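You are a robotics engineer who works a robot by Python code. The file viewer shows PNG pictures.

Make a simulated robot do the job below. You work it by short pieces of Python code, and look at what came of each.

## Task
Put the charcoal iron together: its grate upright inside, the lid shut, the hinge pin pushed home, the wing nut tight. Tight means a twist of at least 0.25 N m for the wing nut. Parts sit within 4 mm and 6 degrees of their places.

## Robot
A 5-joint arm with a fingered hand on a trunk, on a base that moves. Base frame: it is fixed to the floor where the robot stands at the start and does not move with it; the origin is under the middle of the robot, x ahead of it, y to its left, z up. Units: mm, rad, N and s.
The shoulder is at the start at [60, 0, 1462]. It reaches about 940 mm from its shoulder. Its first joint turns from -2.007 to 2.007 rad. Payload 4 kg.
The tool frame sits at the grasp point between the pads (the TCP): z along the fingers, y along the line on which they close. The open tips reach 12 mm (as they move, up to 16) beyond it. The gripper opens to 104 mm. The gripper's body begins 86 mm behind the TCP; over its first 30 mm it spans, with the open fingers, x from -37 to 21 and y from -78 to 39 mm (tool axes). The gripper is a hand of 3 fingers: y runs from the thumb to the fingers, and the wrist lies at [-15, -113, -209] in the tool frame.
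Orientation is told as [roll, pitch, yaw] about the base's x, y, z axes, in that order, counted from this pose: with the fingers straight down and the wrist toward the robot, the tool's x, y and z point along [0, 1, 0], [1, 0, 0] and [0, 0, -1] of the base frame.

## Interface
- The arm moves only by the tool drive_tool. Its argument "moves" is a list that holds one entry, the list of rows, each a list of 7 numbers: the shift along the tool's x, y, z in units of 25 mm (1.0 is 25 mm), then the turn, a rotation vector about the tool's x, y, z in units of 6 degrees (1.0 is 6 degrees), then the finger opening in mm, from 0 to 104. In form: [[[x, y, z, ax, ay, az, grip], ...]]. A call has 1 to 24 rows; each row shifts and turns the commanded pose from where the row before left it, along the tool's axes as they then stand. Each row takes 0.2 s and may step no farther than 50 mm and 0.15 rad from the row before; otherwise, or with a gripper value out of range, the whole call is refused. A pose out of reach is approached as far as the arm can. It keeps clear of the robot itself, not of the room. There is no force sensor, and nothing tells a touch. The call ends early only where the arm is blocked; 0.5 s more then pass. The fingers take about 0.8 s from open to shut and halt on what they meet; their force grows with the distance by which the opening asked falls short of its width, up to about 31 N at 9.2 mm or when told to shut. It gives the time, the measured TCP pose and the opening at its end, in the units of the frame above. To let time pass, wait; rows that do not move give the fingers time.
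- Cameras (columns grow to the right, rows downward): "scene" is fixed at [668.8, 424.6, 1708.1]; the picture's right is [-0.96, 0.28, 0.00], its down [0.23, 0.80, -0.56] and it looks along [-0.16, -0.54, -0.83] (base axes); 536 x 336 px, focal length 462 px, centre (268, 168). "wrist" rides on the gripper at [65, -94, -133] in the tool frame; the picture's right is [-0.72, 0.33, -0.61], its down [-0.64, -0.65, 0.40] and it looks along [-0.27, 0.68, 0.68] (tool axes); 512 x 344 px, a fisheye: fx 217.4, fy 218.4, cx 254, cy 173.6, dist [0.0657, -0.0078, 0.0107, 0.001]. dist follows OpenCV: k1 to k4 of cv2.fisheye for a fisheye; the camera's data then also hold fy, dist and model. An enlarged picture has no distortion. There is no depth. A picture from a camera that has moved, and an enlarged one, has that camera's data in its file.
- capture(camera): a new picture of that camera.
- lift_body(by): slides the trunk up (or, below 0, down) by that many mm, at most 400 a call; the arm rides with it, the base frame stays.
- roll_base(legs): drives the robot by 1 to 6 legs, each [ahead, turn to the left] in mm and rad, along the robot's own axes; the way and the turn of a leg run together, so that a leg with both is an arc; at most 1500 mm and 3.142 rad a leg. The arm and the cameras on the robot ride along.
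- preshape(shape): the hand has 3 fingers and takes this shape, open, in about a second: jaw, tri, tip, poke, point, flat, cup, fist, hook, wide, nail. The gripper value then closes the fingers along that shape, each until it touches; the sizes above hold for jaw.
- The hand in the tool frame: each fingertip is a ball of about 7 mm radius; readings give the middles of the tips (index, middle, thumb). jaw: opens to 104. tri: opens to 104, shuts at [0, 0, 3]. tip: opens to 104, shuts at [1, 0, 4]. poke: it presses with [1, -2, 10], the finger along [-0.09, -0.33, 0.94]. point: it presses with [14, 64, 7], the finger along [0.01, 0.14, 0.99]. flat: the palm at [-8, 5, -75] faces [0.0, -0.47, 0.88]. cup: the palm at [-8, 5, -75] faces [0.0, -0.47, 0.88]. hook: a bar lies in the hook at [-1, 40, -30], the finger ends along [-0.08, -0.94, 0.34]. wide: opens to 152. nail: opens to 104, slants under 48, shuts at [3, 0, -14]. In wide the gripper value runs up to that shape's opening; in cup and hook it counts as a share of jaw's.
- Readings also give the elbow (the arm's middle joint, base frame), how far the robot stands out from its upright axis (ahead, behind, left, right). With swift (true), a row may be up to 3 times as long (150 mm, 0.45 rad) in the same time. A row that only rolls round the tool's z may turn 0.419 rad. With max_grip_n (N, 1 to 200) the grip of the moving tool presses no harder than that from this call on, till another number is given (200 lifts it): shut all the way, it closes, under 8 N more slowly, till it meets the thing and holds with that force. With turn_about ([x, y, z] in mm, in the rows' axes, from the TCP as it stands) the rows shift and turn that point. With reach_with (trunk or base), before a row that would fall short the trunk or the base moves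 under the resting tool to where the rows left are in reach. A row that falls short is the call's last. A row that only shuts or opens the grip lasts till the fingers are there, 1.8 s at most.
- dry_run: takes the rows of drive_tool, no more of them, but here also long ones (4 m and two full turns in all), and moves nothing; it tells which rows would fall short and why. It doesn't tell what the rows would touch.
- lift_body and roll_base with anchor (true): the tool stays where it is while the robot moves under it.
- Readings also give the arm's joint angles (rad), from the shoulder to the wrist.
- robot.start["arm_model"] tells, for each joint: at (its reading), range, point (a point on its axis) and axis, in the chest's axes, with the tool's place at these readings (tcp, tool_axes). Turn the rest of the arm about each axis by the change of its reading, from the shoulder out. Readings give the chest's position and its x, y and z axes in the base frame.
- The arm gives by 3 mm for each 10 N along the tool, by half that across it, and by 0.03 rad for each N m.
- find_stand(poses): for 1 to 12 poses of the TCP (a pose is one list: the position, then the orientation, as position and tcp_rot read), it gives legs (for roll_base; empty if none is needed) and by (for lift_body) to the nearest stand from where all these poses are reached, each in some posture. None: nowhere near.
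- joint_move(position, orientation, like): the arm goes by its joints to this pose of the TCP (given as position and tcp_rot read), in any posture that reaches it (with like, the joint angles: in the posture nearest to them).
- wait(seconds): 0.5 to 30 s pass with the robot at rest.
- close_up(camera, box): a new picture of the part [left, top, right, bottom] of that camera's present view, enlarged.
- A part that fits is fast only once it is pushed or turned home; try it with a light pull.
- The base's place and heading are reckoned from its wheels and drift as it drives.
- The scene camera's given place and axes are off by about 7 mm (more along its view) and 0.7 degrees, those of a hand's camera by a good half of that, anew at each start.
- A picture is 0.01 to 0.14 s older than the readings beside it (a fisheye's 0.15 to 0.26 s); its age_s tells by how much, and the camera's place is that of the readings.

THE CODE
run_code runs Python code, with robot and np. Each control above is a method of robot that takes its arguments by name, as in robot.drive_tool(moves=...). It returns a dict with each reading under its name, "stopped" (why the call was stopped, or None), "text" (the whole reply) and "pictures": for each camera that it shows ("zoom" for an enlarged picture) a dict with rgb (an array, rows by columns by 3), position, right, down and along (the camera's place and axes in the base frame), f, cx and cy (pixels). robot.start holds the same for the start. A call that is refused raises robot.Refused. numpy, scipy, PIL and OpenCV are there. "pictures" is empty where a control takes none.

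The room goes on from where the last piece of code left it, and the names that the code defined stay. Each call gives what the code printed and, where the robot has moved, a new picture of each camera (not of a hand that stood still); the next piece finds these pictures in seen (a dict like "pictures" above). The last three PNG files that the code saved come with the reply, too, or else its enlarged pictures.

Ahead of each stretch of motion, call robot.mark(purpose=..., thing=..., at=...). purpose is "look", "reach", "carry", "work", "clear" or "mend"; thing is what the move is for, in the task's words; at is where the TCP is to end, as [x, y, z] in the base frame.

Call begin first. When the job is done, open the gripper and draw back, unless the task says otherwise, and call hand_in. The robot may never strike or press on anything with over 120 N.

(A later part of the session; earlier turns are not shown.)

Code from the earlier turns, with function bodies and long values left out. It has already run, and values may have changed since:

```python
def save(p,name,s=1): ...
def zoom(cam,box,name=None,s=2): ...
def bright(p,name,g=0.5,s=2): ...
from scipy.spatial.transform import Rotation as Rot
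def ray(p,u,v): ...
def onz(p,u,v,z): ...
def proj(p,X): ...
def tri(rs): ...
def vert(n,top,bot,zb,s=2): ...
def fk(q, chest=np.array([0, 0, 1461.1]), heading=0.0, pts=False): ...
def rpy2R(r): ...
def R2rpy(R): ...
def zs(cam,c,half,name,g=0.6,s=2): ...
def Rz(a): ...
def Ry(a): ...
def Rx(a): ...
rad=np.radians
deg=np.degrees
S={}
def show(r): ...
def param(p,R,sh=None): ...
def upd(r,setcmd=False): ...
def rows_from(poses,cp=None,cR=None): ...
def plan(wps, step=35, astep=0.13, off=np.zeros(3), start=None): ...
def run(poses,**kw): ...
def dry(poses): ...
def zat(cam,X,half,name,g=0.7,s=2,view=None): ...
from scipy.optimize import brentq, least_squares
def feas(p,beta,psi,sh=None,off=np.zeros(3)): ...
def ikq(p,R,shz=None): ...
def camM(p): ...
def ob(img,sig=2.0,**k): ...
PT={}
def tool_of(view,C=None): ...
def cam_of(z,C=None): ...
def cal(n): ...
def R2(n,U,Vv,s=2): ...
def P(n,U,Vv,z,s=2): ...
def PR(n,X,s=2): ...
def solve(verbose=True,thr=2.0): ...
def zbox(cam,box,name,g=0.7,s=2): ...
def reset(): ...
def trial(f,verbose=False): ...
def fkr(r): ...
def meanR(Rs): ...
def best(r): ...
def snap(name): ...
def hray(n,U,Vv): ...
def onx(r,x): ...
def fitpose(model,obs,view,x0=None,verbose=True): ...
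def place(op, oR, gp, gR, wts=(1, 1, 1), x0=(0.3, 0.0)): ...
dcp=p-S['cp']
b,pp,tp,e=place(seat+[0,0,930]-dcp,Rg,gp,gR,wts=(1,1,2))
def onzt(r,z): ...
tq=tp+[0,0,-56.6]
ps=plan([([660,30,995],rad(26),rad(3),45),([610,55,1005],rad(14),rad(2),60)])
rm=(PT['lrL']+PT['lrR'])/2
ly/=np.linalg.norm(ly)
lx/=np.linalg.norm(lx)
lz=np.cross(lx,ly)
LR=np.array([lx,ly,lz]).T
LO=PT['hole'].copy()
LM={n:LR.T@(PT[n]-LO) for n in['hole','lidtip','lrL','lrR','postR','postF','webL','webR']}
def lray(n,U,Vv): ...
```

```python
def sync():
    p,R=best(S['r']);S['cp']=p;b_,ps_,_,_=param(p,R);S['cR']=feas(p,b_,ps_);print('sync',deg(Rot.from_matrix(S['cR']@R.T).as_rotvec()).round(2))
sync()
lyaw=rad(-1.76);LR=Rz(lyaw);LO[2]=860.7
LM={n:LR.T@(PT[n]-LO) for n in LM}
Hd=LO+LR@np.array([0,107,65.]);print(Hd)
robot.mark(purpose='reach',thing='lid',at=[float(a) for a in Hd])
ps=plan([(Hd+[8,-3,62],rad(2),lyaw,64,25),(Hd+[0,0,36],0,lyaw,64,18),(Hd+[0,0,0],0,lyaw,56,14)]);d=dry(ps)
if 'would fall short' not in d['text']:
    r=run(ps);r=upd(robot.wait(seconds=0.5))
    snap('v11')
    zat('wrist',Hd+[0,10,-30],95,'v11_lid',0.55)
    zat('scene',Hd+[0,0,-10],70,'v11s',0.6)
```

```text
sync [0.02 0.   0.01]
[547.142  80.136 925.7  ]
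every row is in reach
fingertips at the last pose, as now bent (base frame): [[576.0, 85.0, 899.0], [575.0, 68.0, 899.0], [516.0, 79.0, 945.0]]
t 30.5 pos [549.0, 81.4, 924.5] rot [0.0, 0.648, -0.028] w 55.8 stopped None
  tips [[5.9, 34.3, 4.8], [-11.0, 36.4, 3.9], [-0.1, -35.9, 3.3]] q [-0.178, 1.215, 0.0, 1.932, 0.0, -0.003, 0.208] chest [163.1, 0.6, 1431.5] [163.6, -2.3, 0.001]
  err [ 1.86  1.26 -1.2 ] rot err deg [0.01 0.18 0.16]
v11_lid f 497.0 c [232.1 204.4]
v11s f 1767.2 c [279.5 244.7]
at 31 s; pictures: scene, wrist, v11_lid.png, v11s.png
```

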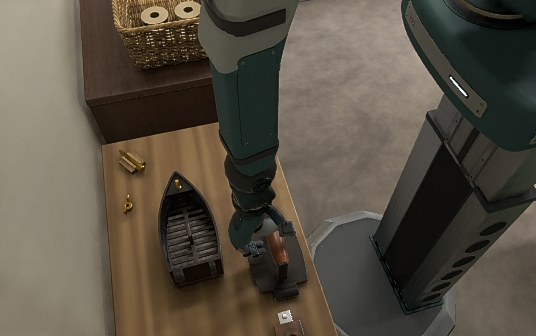

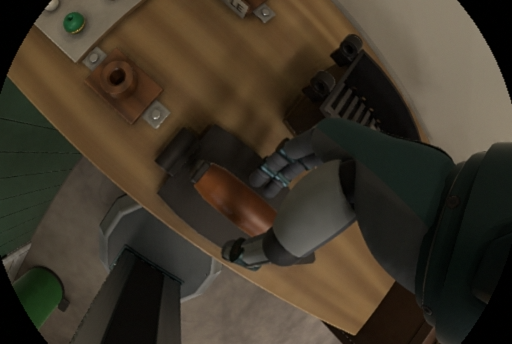

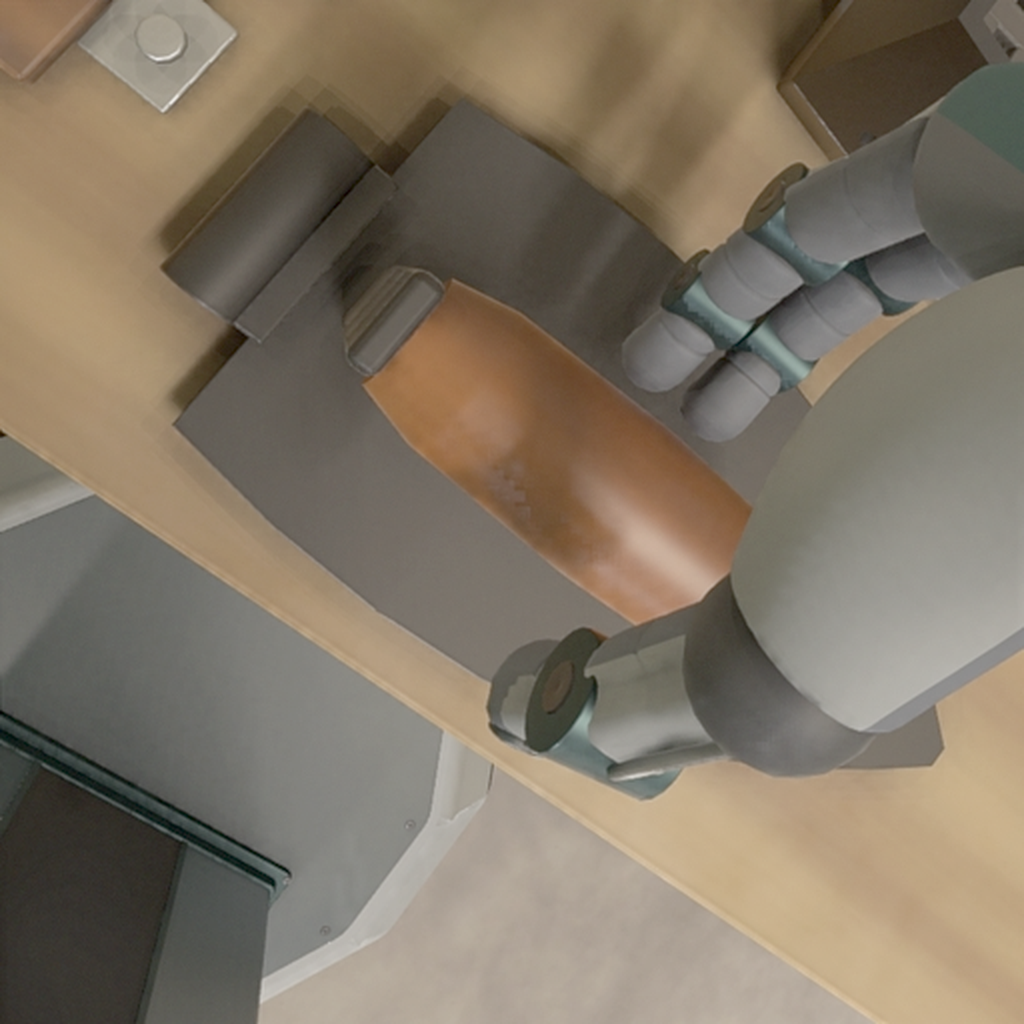

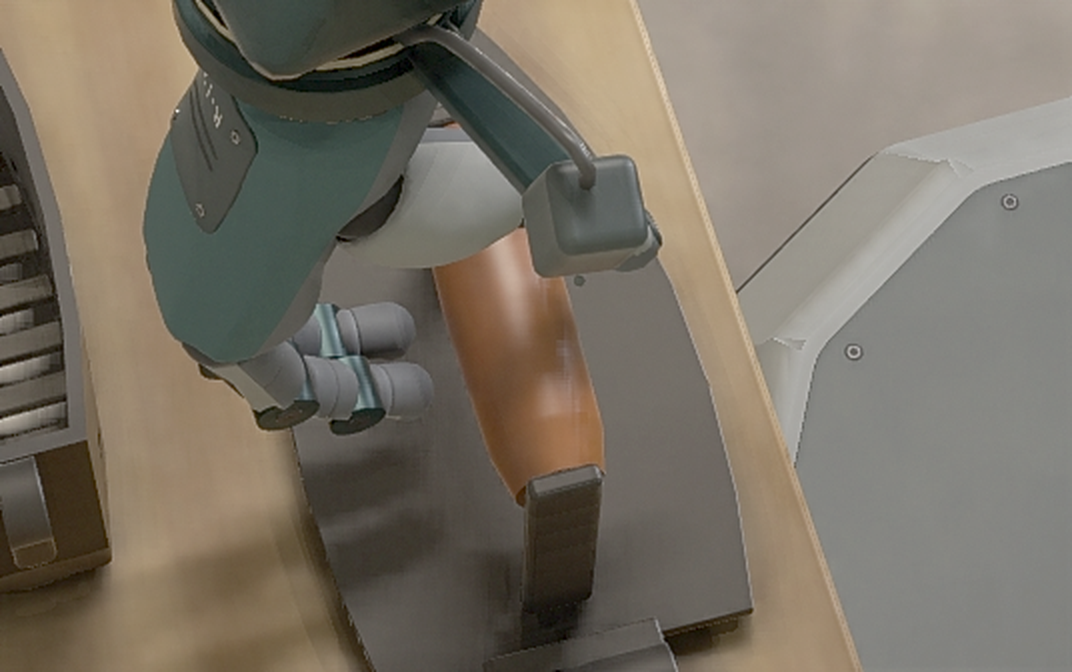

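```python
ob('v11_lid',2,lrL=(464,99),lrR=(174,425),bolt=(161,38),lidtip=(938,757),postR=(400,322));ob('v11s',1.5,HA=(199,210),HB=(235,135))
H2=Hd+[-1.6,-1.2,1.0]
ps=plan([(H2,0,lyaw,38)]);ps.append((ps[-1][0],ps[-1][1],0));ps.append((ps[-1][0],ps[-1][1],0))
r=run(ps)
robot.mark(purpose='carry',thing='lid',at=[698.5,22,1000])
ps=plan([(H2+[0,0,8],0,lyaw,0,4),(H2+[0,0,40],0,lyaw,0,11)])
r=run(ps);r=upd(robot.wait(seconds=0.5));show(r)
snap('v12')
zat('wrist',S['p']+[0,10,-30],95,'v12_lid',0.55)
zat('scene',S['p']+[0,20,-30],80,'v12s',0.6)
```

```text
t 33.1 pos [547.1, 78.3, 924.6] rot [0.0, 0.648, -0.029] w 20.5 stopped None
  tips [[6.6, 19.4, 4.1], [-9.6, 19.0, 4.4], [0.7, -19.1, 3.3]] q [-0.175, 1.213, 0.0, 1.943, 0.0, -0.012, 0.204] chest [163.2, 0.5, 1431.5] [163.6, -2.3, 0.001]
  err [ 1.56 -0.64 -2.1 ] rot err deg [0.01 0.18 0.1 ]
t 34.5 pos [546.2, 78.3, 965.7] rot [0.0, 0.648, -0.028] w 19.8 stopped None
  tips [[9.1, 19.5, 3.9], [-10.0, 19.9, 5.1], [0.0, -18.9, 2.4]] q [-0.175, 1.089, 0.0, 2.03, 0.0, 0.023, 0.202] chest [163.4, 0.7, 1431.5] [163.6, -2.3, 0.001]
  err [ 0.66 -0.64 -1.  ] rot err deg [0.01 0.18 0.16]
t 35.0 pos [546.4, 78.3, 965.4] rot [0.0, 0.648, -0.028] w 20.7 stopped None
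  tips [[4.7, 20.7, 4.5], [-10.6, 18.9, 3.6], [1.4, -18.8, 2.8]] q [-0.175, 1.091, 0.0, 2.028, 0.0, 0.024, 0.202] chest [163.6, 0.7, 1431.5] [163.6, -2.3, 0.001]
  err [ 0.86 -0.64 -1.3 ] rot err deg [0.01 0.18 0.16]
v12_lid f 498.0 c [231.3 202.5]
v12s f 1546.3 c [283.1 248.9]
at 35 s; pictures: scene, wrist, v12_lid.png, v12s.png
```

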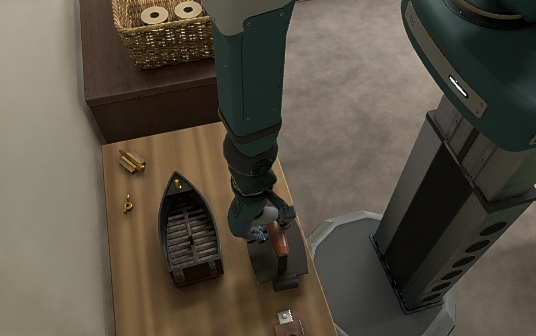

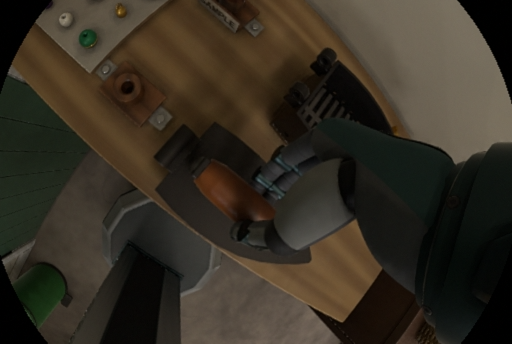

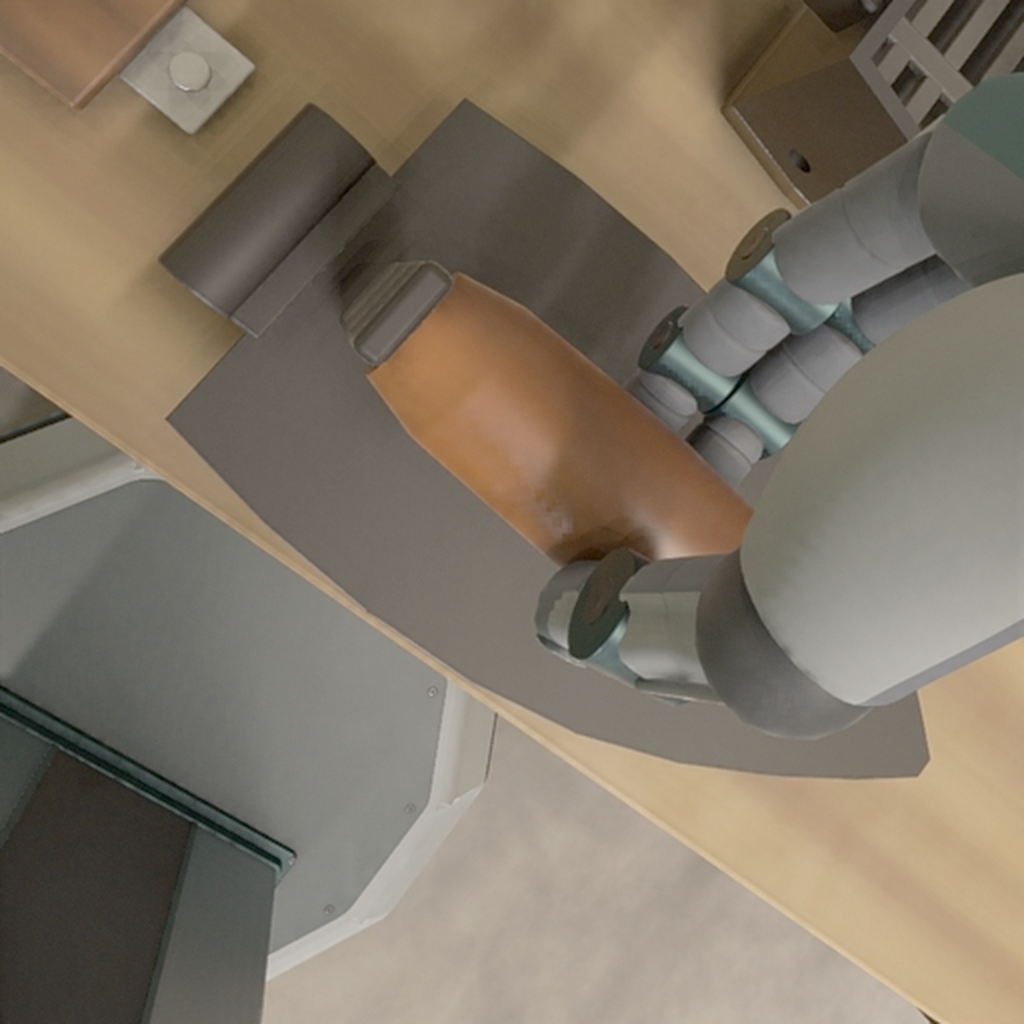

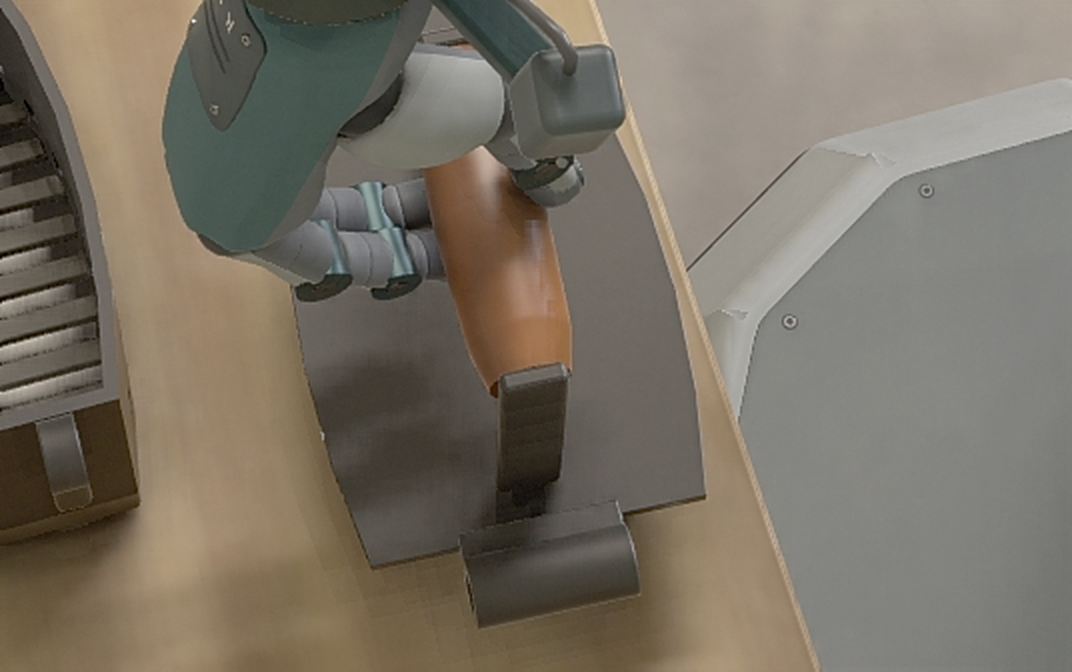

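```python
ob('v12_lid',2,bolt=(189,71),rearR=(851,57));ob('v12s',1.5,HA=(213,109),HB=(245,41))
solve(['lr','post','hole','lidtip','web','rear','stud','bore'],thr=2.5)
LO=PT['hole'].copy();rm=(PT['lrL']+PT['lrR'])/2;lyaw=np.arctan2(*(rm-LO)[[1,0]])-np.pi/2;LR=Rz(lyaw)
LM={n:LR.T@(PT[n]-LO) for n in LM}
for n in('hole','lidtip','lrL','lrR'): LM[n][2]=0
print({n:LM[n].round(1).tolist() for n in LM},deg(lyaw))
def fitw(model,obs,X0,R0_,verbose=True):
    def res(x):
        Rg=Rot.from_rotvec(x[3:]).as_matrix()@R0_;o=[]
        for img,n,U,Vv in obs: o+=list(PR(img,x[:3]+Rg@model[n])[0]-[U,Vv])
        return np.array(o)
    s=least_squares(res,np.r_[X0,0,0,0],loss='soft_l1',f_scale=2);Rg=Rot.from_rotvec(s.x[3:]).as_matrix()@R0_
    if verbose: print('origin',s.x[:3].round(2),'rot deg',deg(Rot.from_matrix(Rg).as_rotvec()).round(2),'res',s.fun.round(0).reshape(-1,2).tolist())
    return s.x[:3],Rg
o1=[('v12_lid',n,*q) for n,q in dict(lrL=(466,98),lrR=(166,419),lidtip=(924,766),postR=(404,313),webR=(257,337)).items()]
o2=[('v12s',n,*q) for n,q in dict(lrL=(371,566),lrR=(706,494),postR=(533,376),webL=(459,536),webR=(618,502)).items()]
fitw(LM,o1,LO+[0,0,40],LR);lo,lR=fitw(LM,o1+o2,LO+[0,0,40],LR)
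p,R=tool_of('v12');lp=R.T@(lo-p);lRt=R.T@lR;print(lp,'handle in tool',lp+lRt@[0,107,65],p-S['cp'])
```

```text
rms 0.53 scene [-2.1  7.8  1.  -0.2  2.2 -6. ] [1.2 1.1 1.5 1.7 1.3 1.3] wrist [ 1.2 -3.5  1.9 -4.6 -2.7 10.3] [0.4 0.4 0.7 1.6 1.6 1.6]
  v0 [-0.   0.2 -0.2 -0.4 -0.1 -0.2]
  v1 [ 0.3 -0.1 -0.1 -2.4 -0.7 -8.1]
  v10 [ 0.1 -0.1 -0.   0.   0.2  0.5]
  v11 [-0.2 -0.2  0.3  0.7 -0.4  0.1]
  v12 [-0.  -0.1 -0.2  0.1  0.3 -0.3]
  v2 [-0.2 -0.2 -0.2  1.2  1.2  2. ]
  v4 [-0.1 -0.  -0.1 -0.6  0.2  0.5]
  v5 [ 0.2 -0.3  0.2  0.4  0.1 -0.3]
  v6 [-0.2 -0.   0.   0.1 -0.2  0.2]
  v7 [-0.4  0.3  0.   0.3  0.   0. ]
  v8 [ 0.5  0.6  0.3 -0.5  0.1 -0.2]
  v9 [ 0.1  0.  -0.  -0.   0.1  0. ]
  big z_hinge rinR [ 0.4 -6.2]
  big v8_grate rinR [-5.9 -5.2]
boreF [723.4 102.7 934.3] [0.6 0.6 0.9]
boreN [665.5 103.5 934.1] [0.4 0.4 0.8]
hole [543.9 -26.9 860.4] [0.3 0.4 0.8]
lidtip [542.9 -61.7 860.3] [0.3 0.4 0.8]
lrL [596.3 146.2 859. ] [0.4 0.4 1.5]
lrR [502.1 149.4 859.3] [0.5 0.5 1.6]
postF [546.   34.1 937.6] [0.4 1.3 3. ]
postR [548.9 133.2 936.7] [0.4 0.4 1.3]
rearL [745.9  89.2 930.2] [0.4 0.4 0.8]
rearR [652.2  89.6 930.1] [0.3 0.4 0.8]
stud [698.2 -85.1 946.3] [0.4 0.4 0.8]
webL [571.  145.1 864.1] [0.4 0.5 1.5]
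webR [526.9 146.3 863.5] [0.5 0.5 1.6]
{'hole': [0.0, 0.0, 0.0], 'lidtip': [0.0, -34.9, 0.0], 'lrL': [47.1, 174.6, 0.0], 'lrR': [-47.1, 174.9, 0.0], 'postR': [0.1, 160.1, 76.2], 'postF': [0.2, 61.0, 77.1], 'webL': [21.8, 172.7, 3.7], 'webR': [-22.2, 172.5, 3.1]} -1.7439623860941467
origin [540.1  -26.01 898.18] rot deg [ 0.77  0.87 -2.95] res [[1.0, -0.0], [-0.0, -0.0], [-0.0, -0.0], [-0.0, -0.0], [0.0, 1.0]]
origin [540.12 -26.32 898.75] rot deg [ 0.84  0.81 -3.11] res [[4.0, -1.0], [2.0, -1.0], [1.0, 1.0], [4.0, -0.0], [3.0, -0.0], [6.0, 7.0], [7.0, 2.0], [3.0, -7.0], [7.0, 5.0], [6.0, 2.0]]
[-105.226   37.651   55.249] handle in tool [ 0.768  0.516 -0.071] [ 0.819 -0.164 -1.17 ]
at 35 s; pictures: none, as the robot has not moved
```

```python
byaw=rad(-0.33);ST=PT['stud'].copy()
def lidgoal(z,dxy=(0,0),dy=0.,wts=(1,1,3)):
    mid=np.array([0,95,0.]);Rg=Rz(byaw+dy)
    b,pp,tp,e=place(np.array([ST[0]+dxy[0],ST[1]+dxy[1],z])+Rg@mid-dcp,Rg,lp+lRt@mid,lRt,wts=wts,x0=(0,0));print(deg(b).round(2),deg(pp).round(2),tp,e);return b,pp,tp
dcp=np.array([0.5,-0.2,-1.1])
b,pp,tp=lidgoal(962)
ps=plan([([556,74,1010],0,lyaw,0,24),([590,62,1038],b/3,lyaw+(pp-lyaw)/3,0,24),([680,28,1042],b,pp,0,26),(tp,b,pp,0,12)]);d=dry(ps)
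if 'would fall short' not in d['text']:
    r=run(ps);r=upd(robot.wait(seconds=0.6));show(r)
    snap('v13')
    zat('wrist',S['p']+[0,10,-40],98,'v13_lid',0.5)
    zat('wrist',[699,100,950],42,'v13_kn',0.5)
    zat('scene',[699,85,955],45,'v13s',0.5)
```

```text
0.65 1.19 [ 697.898   20.354 1028.517] [0.839 0.012 0.001]
every row is in reach
fingertips at the last pose, as now bent (base frame): [[713.0, 25.0, 1012.0], [713.0, 9.0, 1013.0], [683.0, 21.0, 1036.0]]
t 37.5 pos [699.7, 20.5, 1025.7] rot [0.0, 0.639, 0.023] w 20.7 stopped None
  tips [[4.7, 20.7, 4.5], [-10.2, 19.0, 4.4], [1.1, -17.8, 2.9]] q [-0.012, 1.068, 0.0, 1.606, 0.0, 0.459, -0.009] chest [164.4, -1.8, 1430.7] [163.6, -2.3, 0.001]
  err [ 1.8   0.15 -2.82] rot err deg [-0.    0.31  0.13]
t 38.1 pos [699.3, 20.7, 1025.9] rot [0.002, 0.637, 0.021] w 20.3 stopped None
  tips [[4.7, 20.7, 4.5], [-10.2, 19.0, 4.4], [-0.2, -18.3, 3.2]] q [-0.012, 1.066, 0.0, 1.607, 0.0, 0.457, -0.009] chest [164.2, -1.7, 1430.7] [163.6, -2.3, 0.001]
  err [ 1.4   0.35 -2.62] rot err deg [ 0.09  0.2  -0.05]
v13_lid f 481.2 c [228.8 197.6]
v13_kn f 1132.5 c [175.3 150.4]
v13s f 2748.9 c [197.1 259.9]
at 38 s; pictures: scene, wrist, v13_lid.png, v13_kn.png, v13s.png
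```

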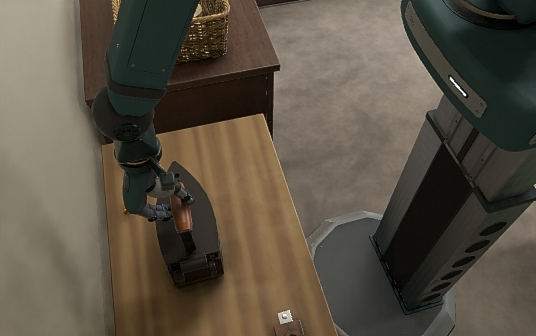

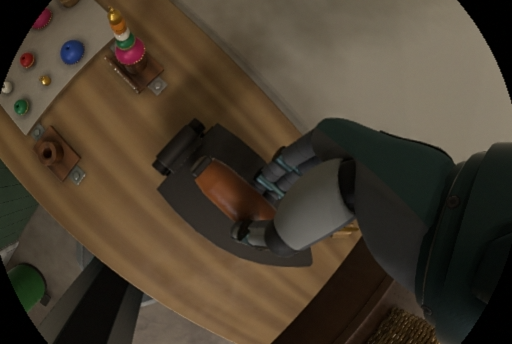

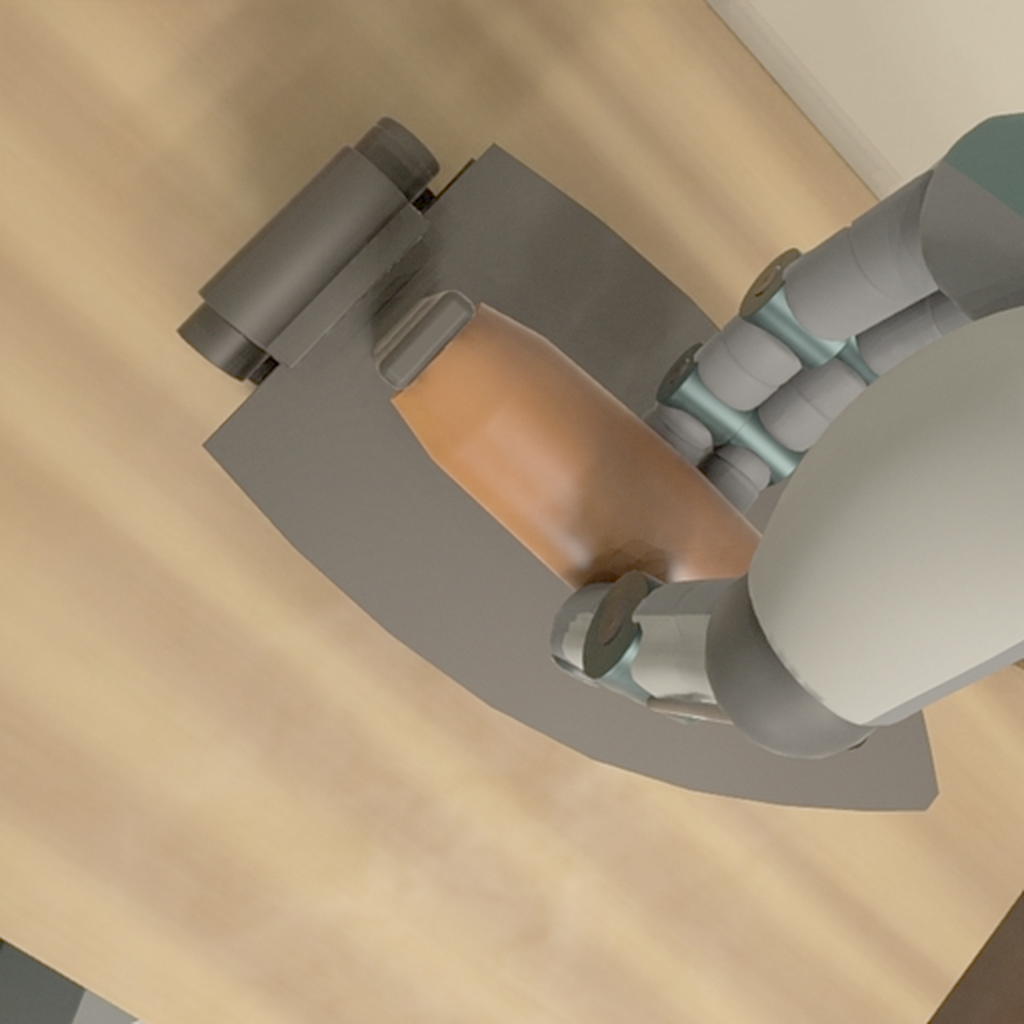

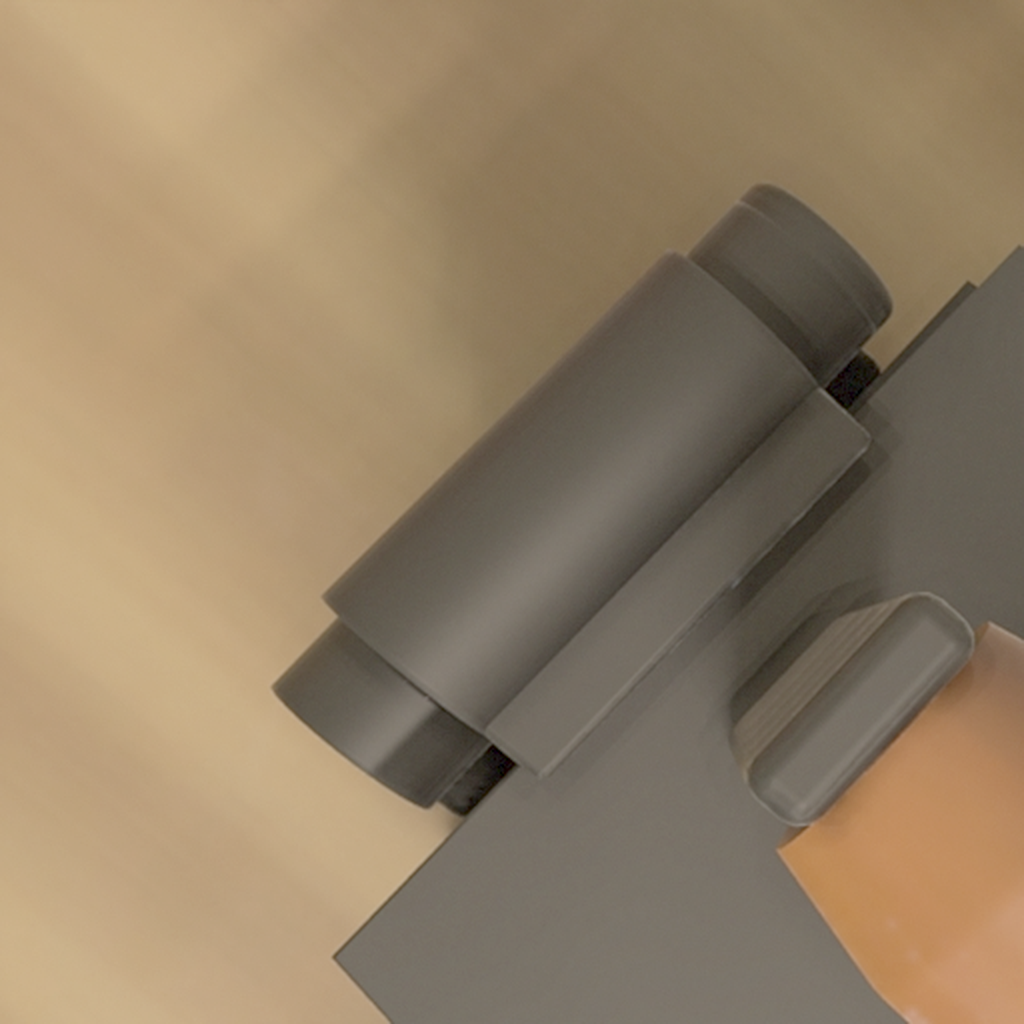

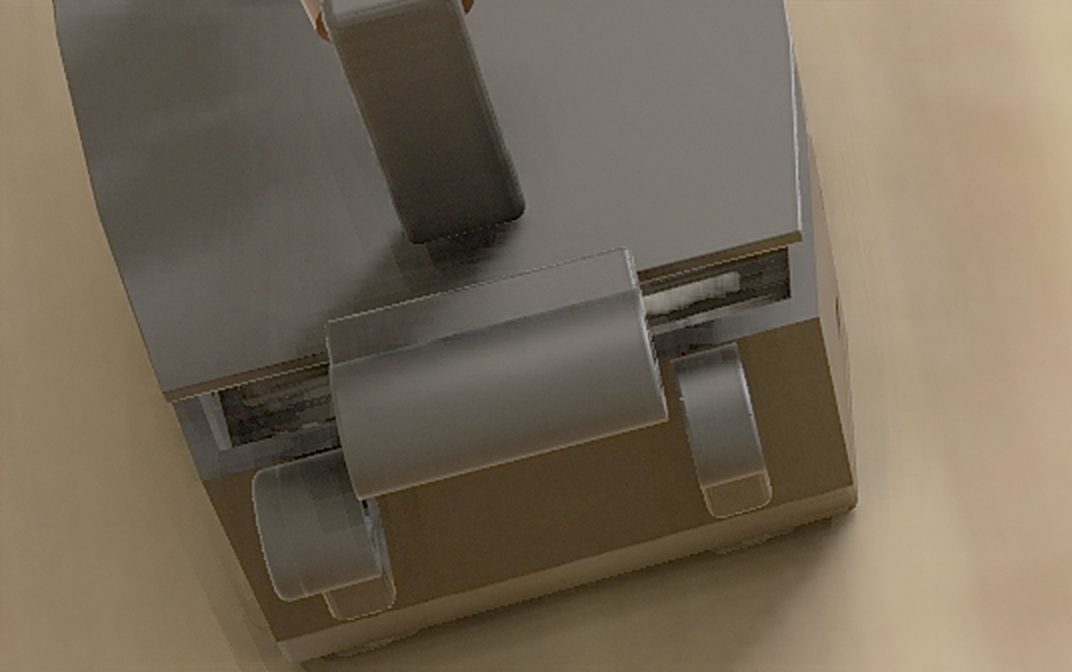

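```python
zat('scene',[698,-85,955],30,'v13s2',0.5)
zat('wrist',[698,-95,960],25,'v13_nose',0.5)
zat('wrist',[745,255,930],70,'v13_orn',0.7)
```

```text
v13s2 f 4123.4 c [180.6 180.5]
v13_nose f 1871.4 c [297.6 255.7]
v13_orn f 278.6 c [114.8  40. ]
at 38 s; pictures: v13s2.png, v13_nose.png, v13_orn.png
```

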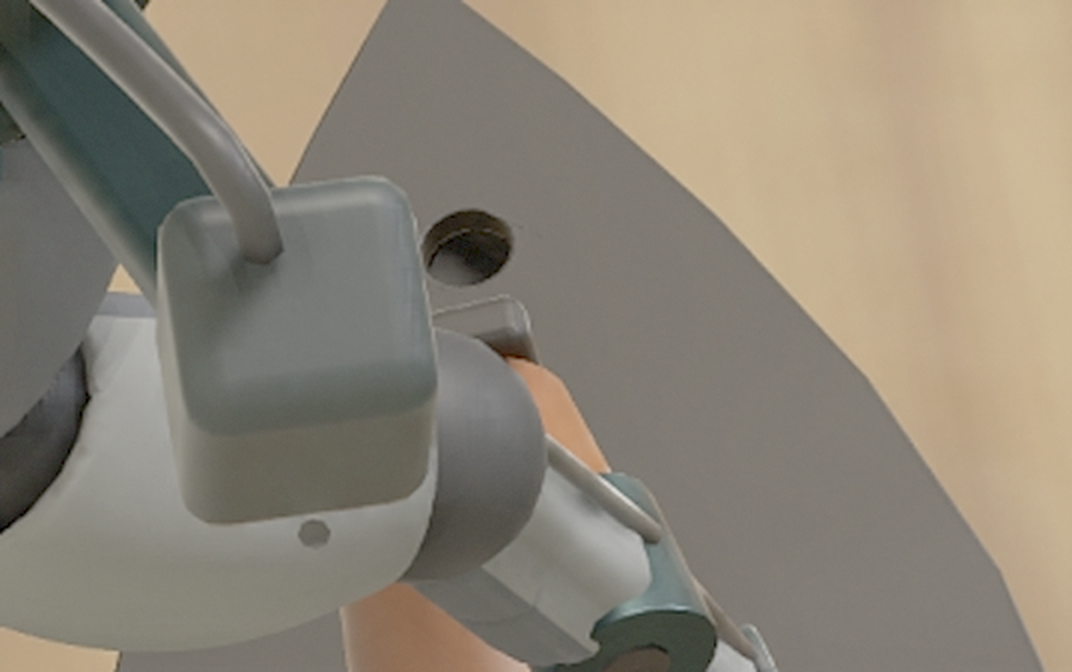

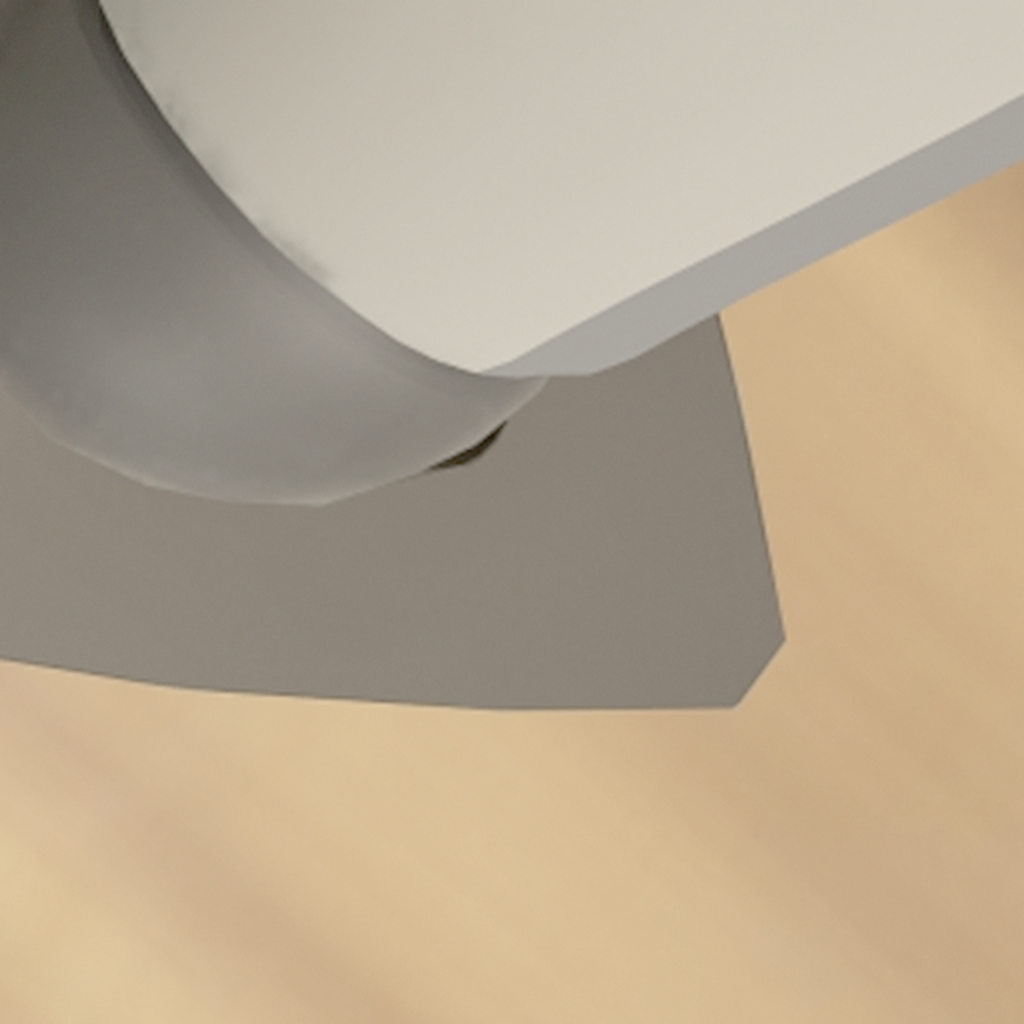

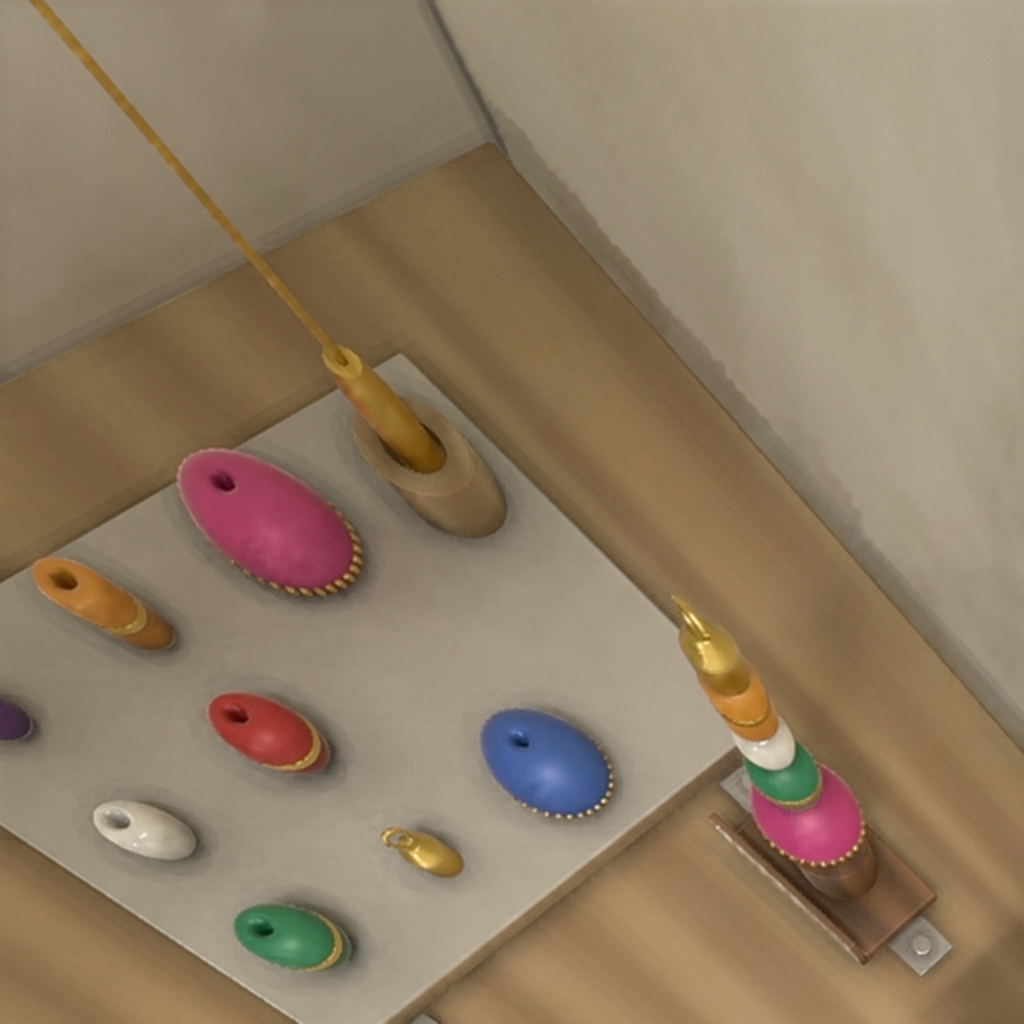

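```python
ob('v13_kn',2,rearL=(971,282));ob('v13_orn',1.5,bolt2=(921,945));ob('v10_orn',2,bolt2=(769,836))
ob('v13s',2,rearL=(202,483),rearR=(819,319))
solve(['rear','stud','bore'],thr=2.5)
o1=[('v13_kn',n,*q) for n,q in dict(lrL=(1019,246),lrR=(333,958),postR=(863,708),webR=(541,777),webL=(872,438)).items()]+[('v13_nose','lidtip',761,673)]
o2=[('v13s',n,*q) for n,q in dict(lrL=(164,395),lrR=(801,230),webL=(327,322),webR=(628,248)).items()]+[('v13s2','hole',468,247)]
for oo in(o1,o2,o1+o2):
    lo,lR=fitw(LM,oo,ST+[0,0,15],Rz(byaw));print('  hole-stud',(lo-PT['stud']).round(2),'rear mid diff',(lo+lR@[0,174.75,0]-(PT['rearL']+PT['rearR'])/2).round(2))
p,R=tool_of('v13');print(p-S['cp'])
for n,q in dict(a=(360,497),b=(667,419)).items(): print('lid knuckle',P('v13s',*q,957))
for n,q in dict(far_in=(380,580),near_in=(699,487),near_out=(765,470)).items(): print(n,P('v13s',*q,930))
```

```text
rms 0.53 scene [-2.   7.8  1.4  0.1  2.2 -6. ] [1.2 1.1 1.5 1.6 1.3 1.2] wrist [ 1.1 -3.4  2.1 -4.1 -2.5 10.2] [0.4 0.4 0.6 1.6 1.6 1.6]
  v0 [-0.1  0.2 -0.2 -0.4 -0.1 -0.1]
  v1 [ 0.4 -0.1 -0.1 -2.5 -0.9 -8.3]
  v10 [ 0.2 -0.1  0.   0.1  0.1  0.7]
  v11 [-0.1 -0.2  0.3  0.7 -0.5  0.1]
  v12 [ 0.1 -0.1 -0.1  0.2  0.2 -0.3]
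  v13 [-0.5  0.1 -0.1 -0.   0.6  0.4]
  v2 [-0.2 -0.3 -0.2  1.2  1.3  1.6]
  v4 [-0.1 -0.1 -0.1 -0.6  0.2  0.3]
  v5 [ 0.3 -0.3  0.2  0.4  0.1 -0.3]
  v6 [-0.2 -0.   0.1  0.1 -0.2  0.1]
  v7 [-0.3  0.3  0.   0.3  0.1 -0.1]
  v8 [ 0.5  0.6  0.3 -0.5  0.1 -0.3]
  v9 [ 0.1  0.1 -0.  -0.1  0.2  0. ]
  big z_hinge rinL [-5.   0.6]
  big z_hinge rinR [ 0.1 -5.9]
  big v8_grate rinR [-5.7 -4.8]
boreF [723.7 102.7 933.7] [0.6 0.6 0.8]
boreN [665.7 103.6 933.5] [0.4 0.4 0.8]
rearL [746.4  89.2 929.5] [0.4 0.4 0.8]
rearR [652.5  89.6 929.4] [0.3 0.3 0.7]
stud [698.4 -85.3 945.8] [0.4 0.4 0.7]
origin [696.04 -86.01 961.96] rot deg [-0.68  0.33 -1.28] res [[5.0, 0.0], [-1.0, -0.0], [-0.0, -0.0], [1.0, 1.0], [-5.0, 0.0], [0.0, -0.0]]
  hole-stud [-2.32 -0.68 16.17] rear mid diff [ 0.52 -0.71 30.41]
origin [696.11 -86.4  962.71] rot deg [-0.8   1.85 -1.19] res [[-1.0, -2.0], [-0.0, -2.0], [2.0, 4.0], [0.0, 1.0], [0.0, 0.0]]
  hole-stud [-2.25 -1.08 16.91] rear mid diff [ 0.3  -1.11 30.75]
origin [696.12 -86.02 962.22] rot deg [-0.64  0.38 -1.24] res [[5.0, -0.0], [-1.0, 1.0], [1.0, 0.0], [1.0, 1.0], [-6.0, 0.0], [3.0, 0.0], [-4.0, -3.0], [-0.0, 4.0], [1.0, 5.0], [1.0, 5.0], [1.0, 5.0]]
  hole-stud [-2.24 -0.69 16.43] rear mid diff [ 0.47 -0.72 30.78]
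[ 0.819  0.424 -2.24 ]
lid knuckle [722.438 109.979 957.   ]
lid knuckle [677.768 110.813 957.   ]
far_in [723.945 111.864 930.   ]
near_in [675.868 111.055 930.   ]
near_out [665.878 111.227 930.   ]
at 38 s; pictures: none, as the robot has not moved
```

```python
pp2=pp+rad(0.88);tp2=tp+[0.55,0.8,0]
ps=plan([(tp2+[0,0,-3],b,pp2,0,4),(tp2+[0,0,-11.5],b,pp2,0,4.5)])
r=run(ps);r=upd(robot.wait(seconds=0.6))
snap('v14')
zat('scene',[698,-85,950],22,'v14s2',0.5)
zat('scene',[699,85,945],45,'v14s',0.5)
zat('wrist',S['p']+[0,10,-40],98,'v14_lid',0.5)
```

```text
t 39.2 pos [701.6, 21.1, 1015.4] rot [0.001, 0.638, 0.036] w 20.3 stopped None
  tips [[4.7, 20.7, 4.5], [-10.2, 19.0, 4.4], [-0.2, -18.3, 3.2]] q [-0.016, 1.1, 0.0, 1.581, 0.0, 0.452, -0.023] chest [164.3, -1.7, 1430.7] [163.6, -2.3, 0.001]
  err [ 3.15 -0.05 -1.62] rot err deg [ 0.05  0.25 -0.04]
v14s2 f 5619.2 c [181.  181.9]
v14s f 2748.9 c [197.9 262.2]
v14_lid f 482.4 c [231.1 197.3]
at 40 s; pictures: scene, wrist, v14s2.png, v14s.png, v14_lid.png
```

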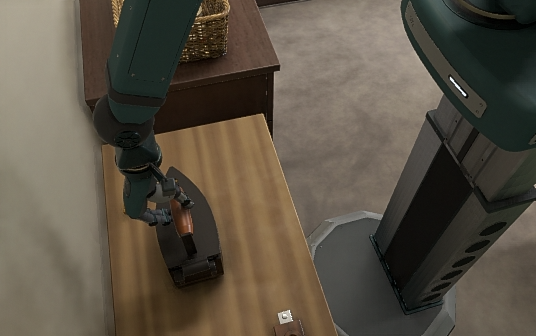

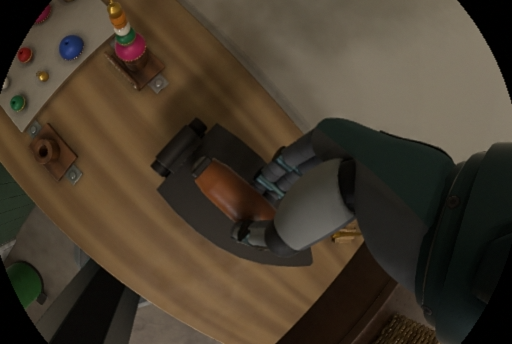

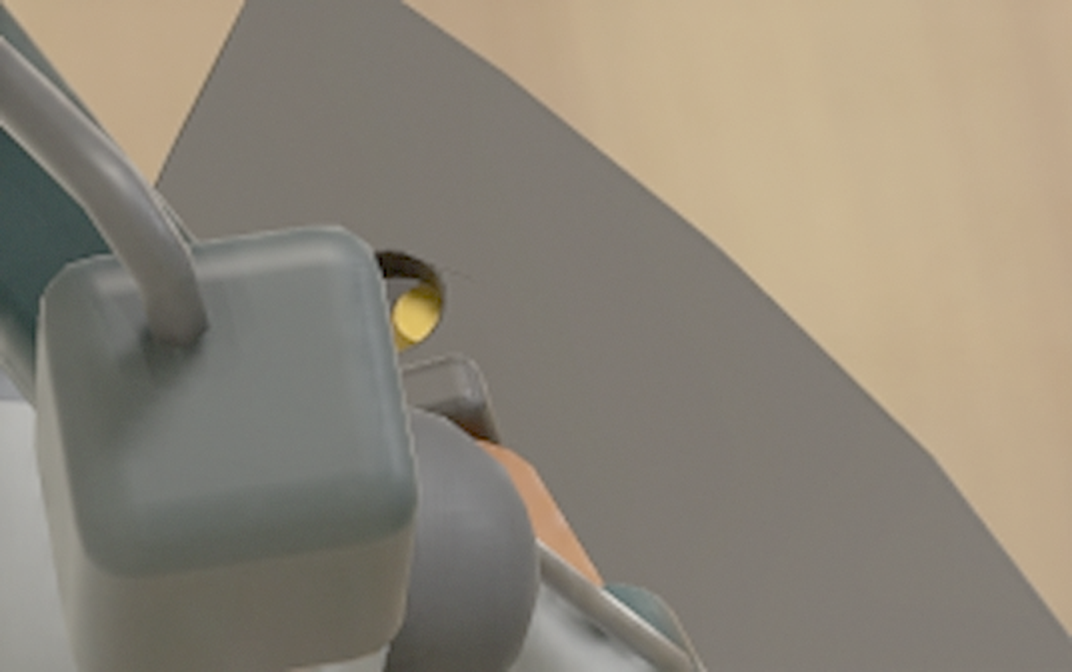

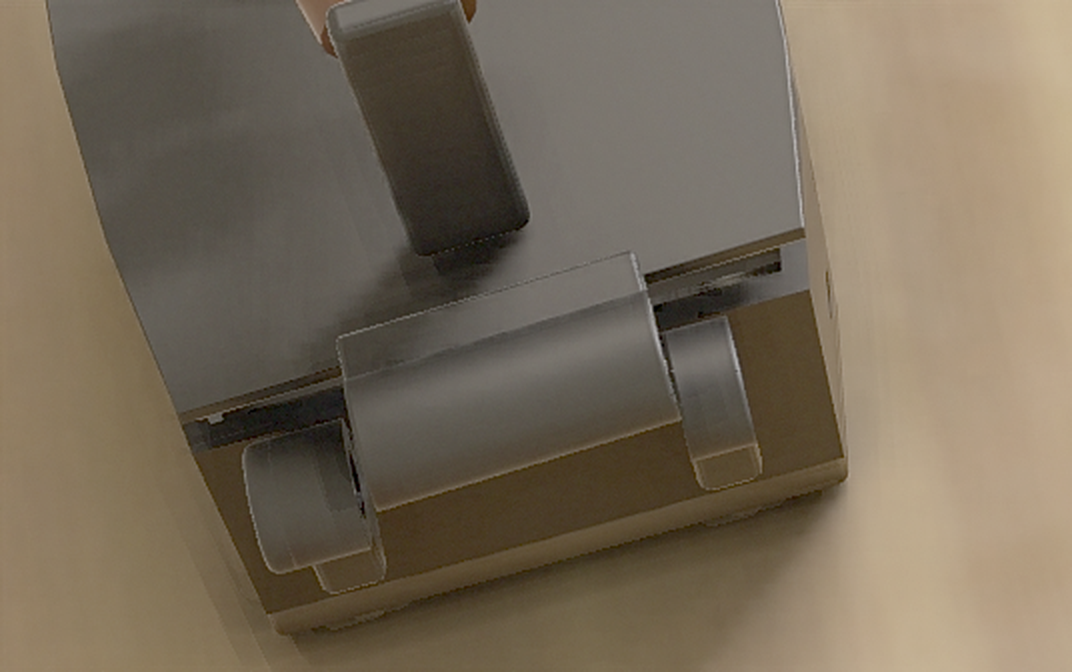

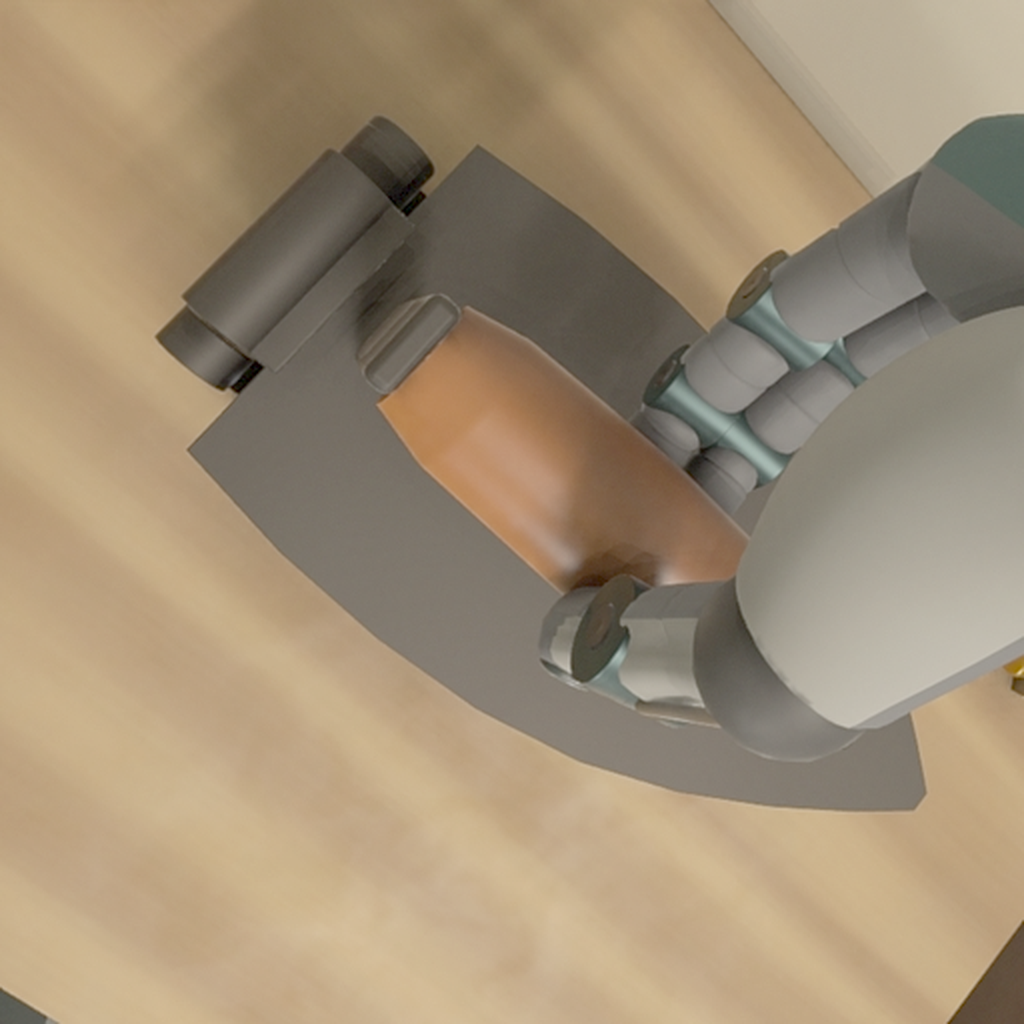

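```python
o1=[('v14_lid',n,*q) for n,q in dict(lrL=(477,145),lrR=(187,450),postR=(412,343),webR=(275,370),lidtip=(921,802)).items()]
o2=[('v14s',n,*q) for n,q in dict(lrL=(177,414),lrR=(804,227),webL=(338,338),webR=(634,253)).items()]+[('v14s2','hole',385,301)]
for oo in(o1,o2,o1+o2):
    lo,lR=fitw(LM,oo,ST+[0,0,5],Rz(byaw));print('  hole-stud',(lo-PT['stud']).round(2),'rear mid diff',(lo+lR@[0,174.75,0]-(PT['rearL']+PT['rearR'])/2).round(2))
print(PR('v14s2',PT['stud']),PR('v14s',PT['rearL']),PR('v14s',PT['rearR']))
for n,q in dict(a=(378,510),b=(680,420)).items(): print('lid knuckle',P('v14s',*q,946))
```

```text
origin [700.31 -85.19 950.47] rot deg [-0.65  0.49  0.03] res [[2.0, -0.0], [-1.0, -0.0], [-0.0, -1.0], [0.0, 3.0], [-0.0, -1.0]]
  hole-stud [1.95 0.13 4.67] rear mid diff [ 0.81  0.15 19.01]
origin [702.34 -84.46 950.66] rot deg [-0.01  1.42  1.2 ] res [[-1.0, -1.0], [-0.0, -1.0], [1.0, 2.0], [-0.0, -0.0], [0.0, 0.0]]
  hole-stud [3.98 0.86 4.86] rear mid diff [-0.73  0.85 21.2 ]
origin [702.33 -85.21 949.68] rot deg [-0.34  1.24  1.09] res [[-4.0, 1.0], [-2.0, 7.0], [2.0, 1.0], [-2.0, 8.0], [3.0, -10.0], [-2.0, -1.0], [-2.0, 2.0], [0.0, 3.0], [-1.0, 2.0], [1.0, -1.0]]
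  hole-stud [3.97 0.12 3.88] rear mid diff [-0.43  0.11 19.22]
[[442.084 313.228]] [[193.884 453.876]] [[810.738 289.492]]
lid knuckle [720.566 112.429 946.   ]
lid knuckle [675.72  111.323 946.   ]
at 40 s; pictures: none, as the robot has not moved
```

```python
r=upd(robot.wait(seconds=1.0));show(r)
snap('v15')
zat('scene',[698,-85,950],22,'v15s2',0.5)
zat('scene',[699,85,945],45,'v15s',0.5)
zat('wrist',[699,100,945],42,'v15_kn',0.5)
```

```text
t 40.8 pos [701.7, 21.1, 1015.6] rot [0.001, 0.638, 0.036] w 19.8 stopped None
  tips [[4.7, 20.7, 4.5], [-10.2, 19.0, 4.4], [-0.7, -17.4, 3.3]] q [-0.016, 1.098, 0.0, 1.581, 0.0, 0.452, -0.023] chest [164.4, -1.7, 1430.7] [163.6, -2.3, 0.001]
  err [ 3.25 -0.05 -1.42] rot err deg [ 0.05  0.25 -0.04]
v15s2 f 5619.2 c [181.  181.9]
v15s f 2748.9 c [197.9 262.2]
v15_kn f 1136.6 c [176.3 150.7]
at 41 s; pictures: scene, wrist, v15s2.png, v15s.png, v15_kn.png
```

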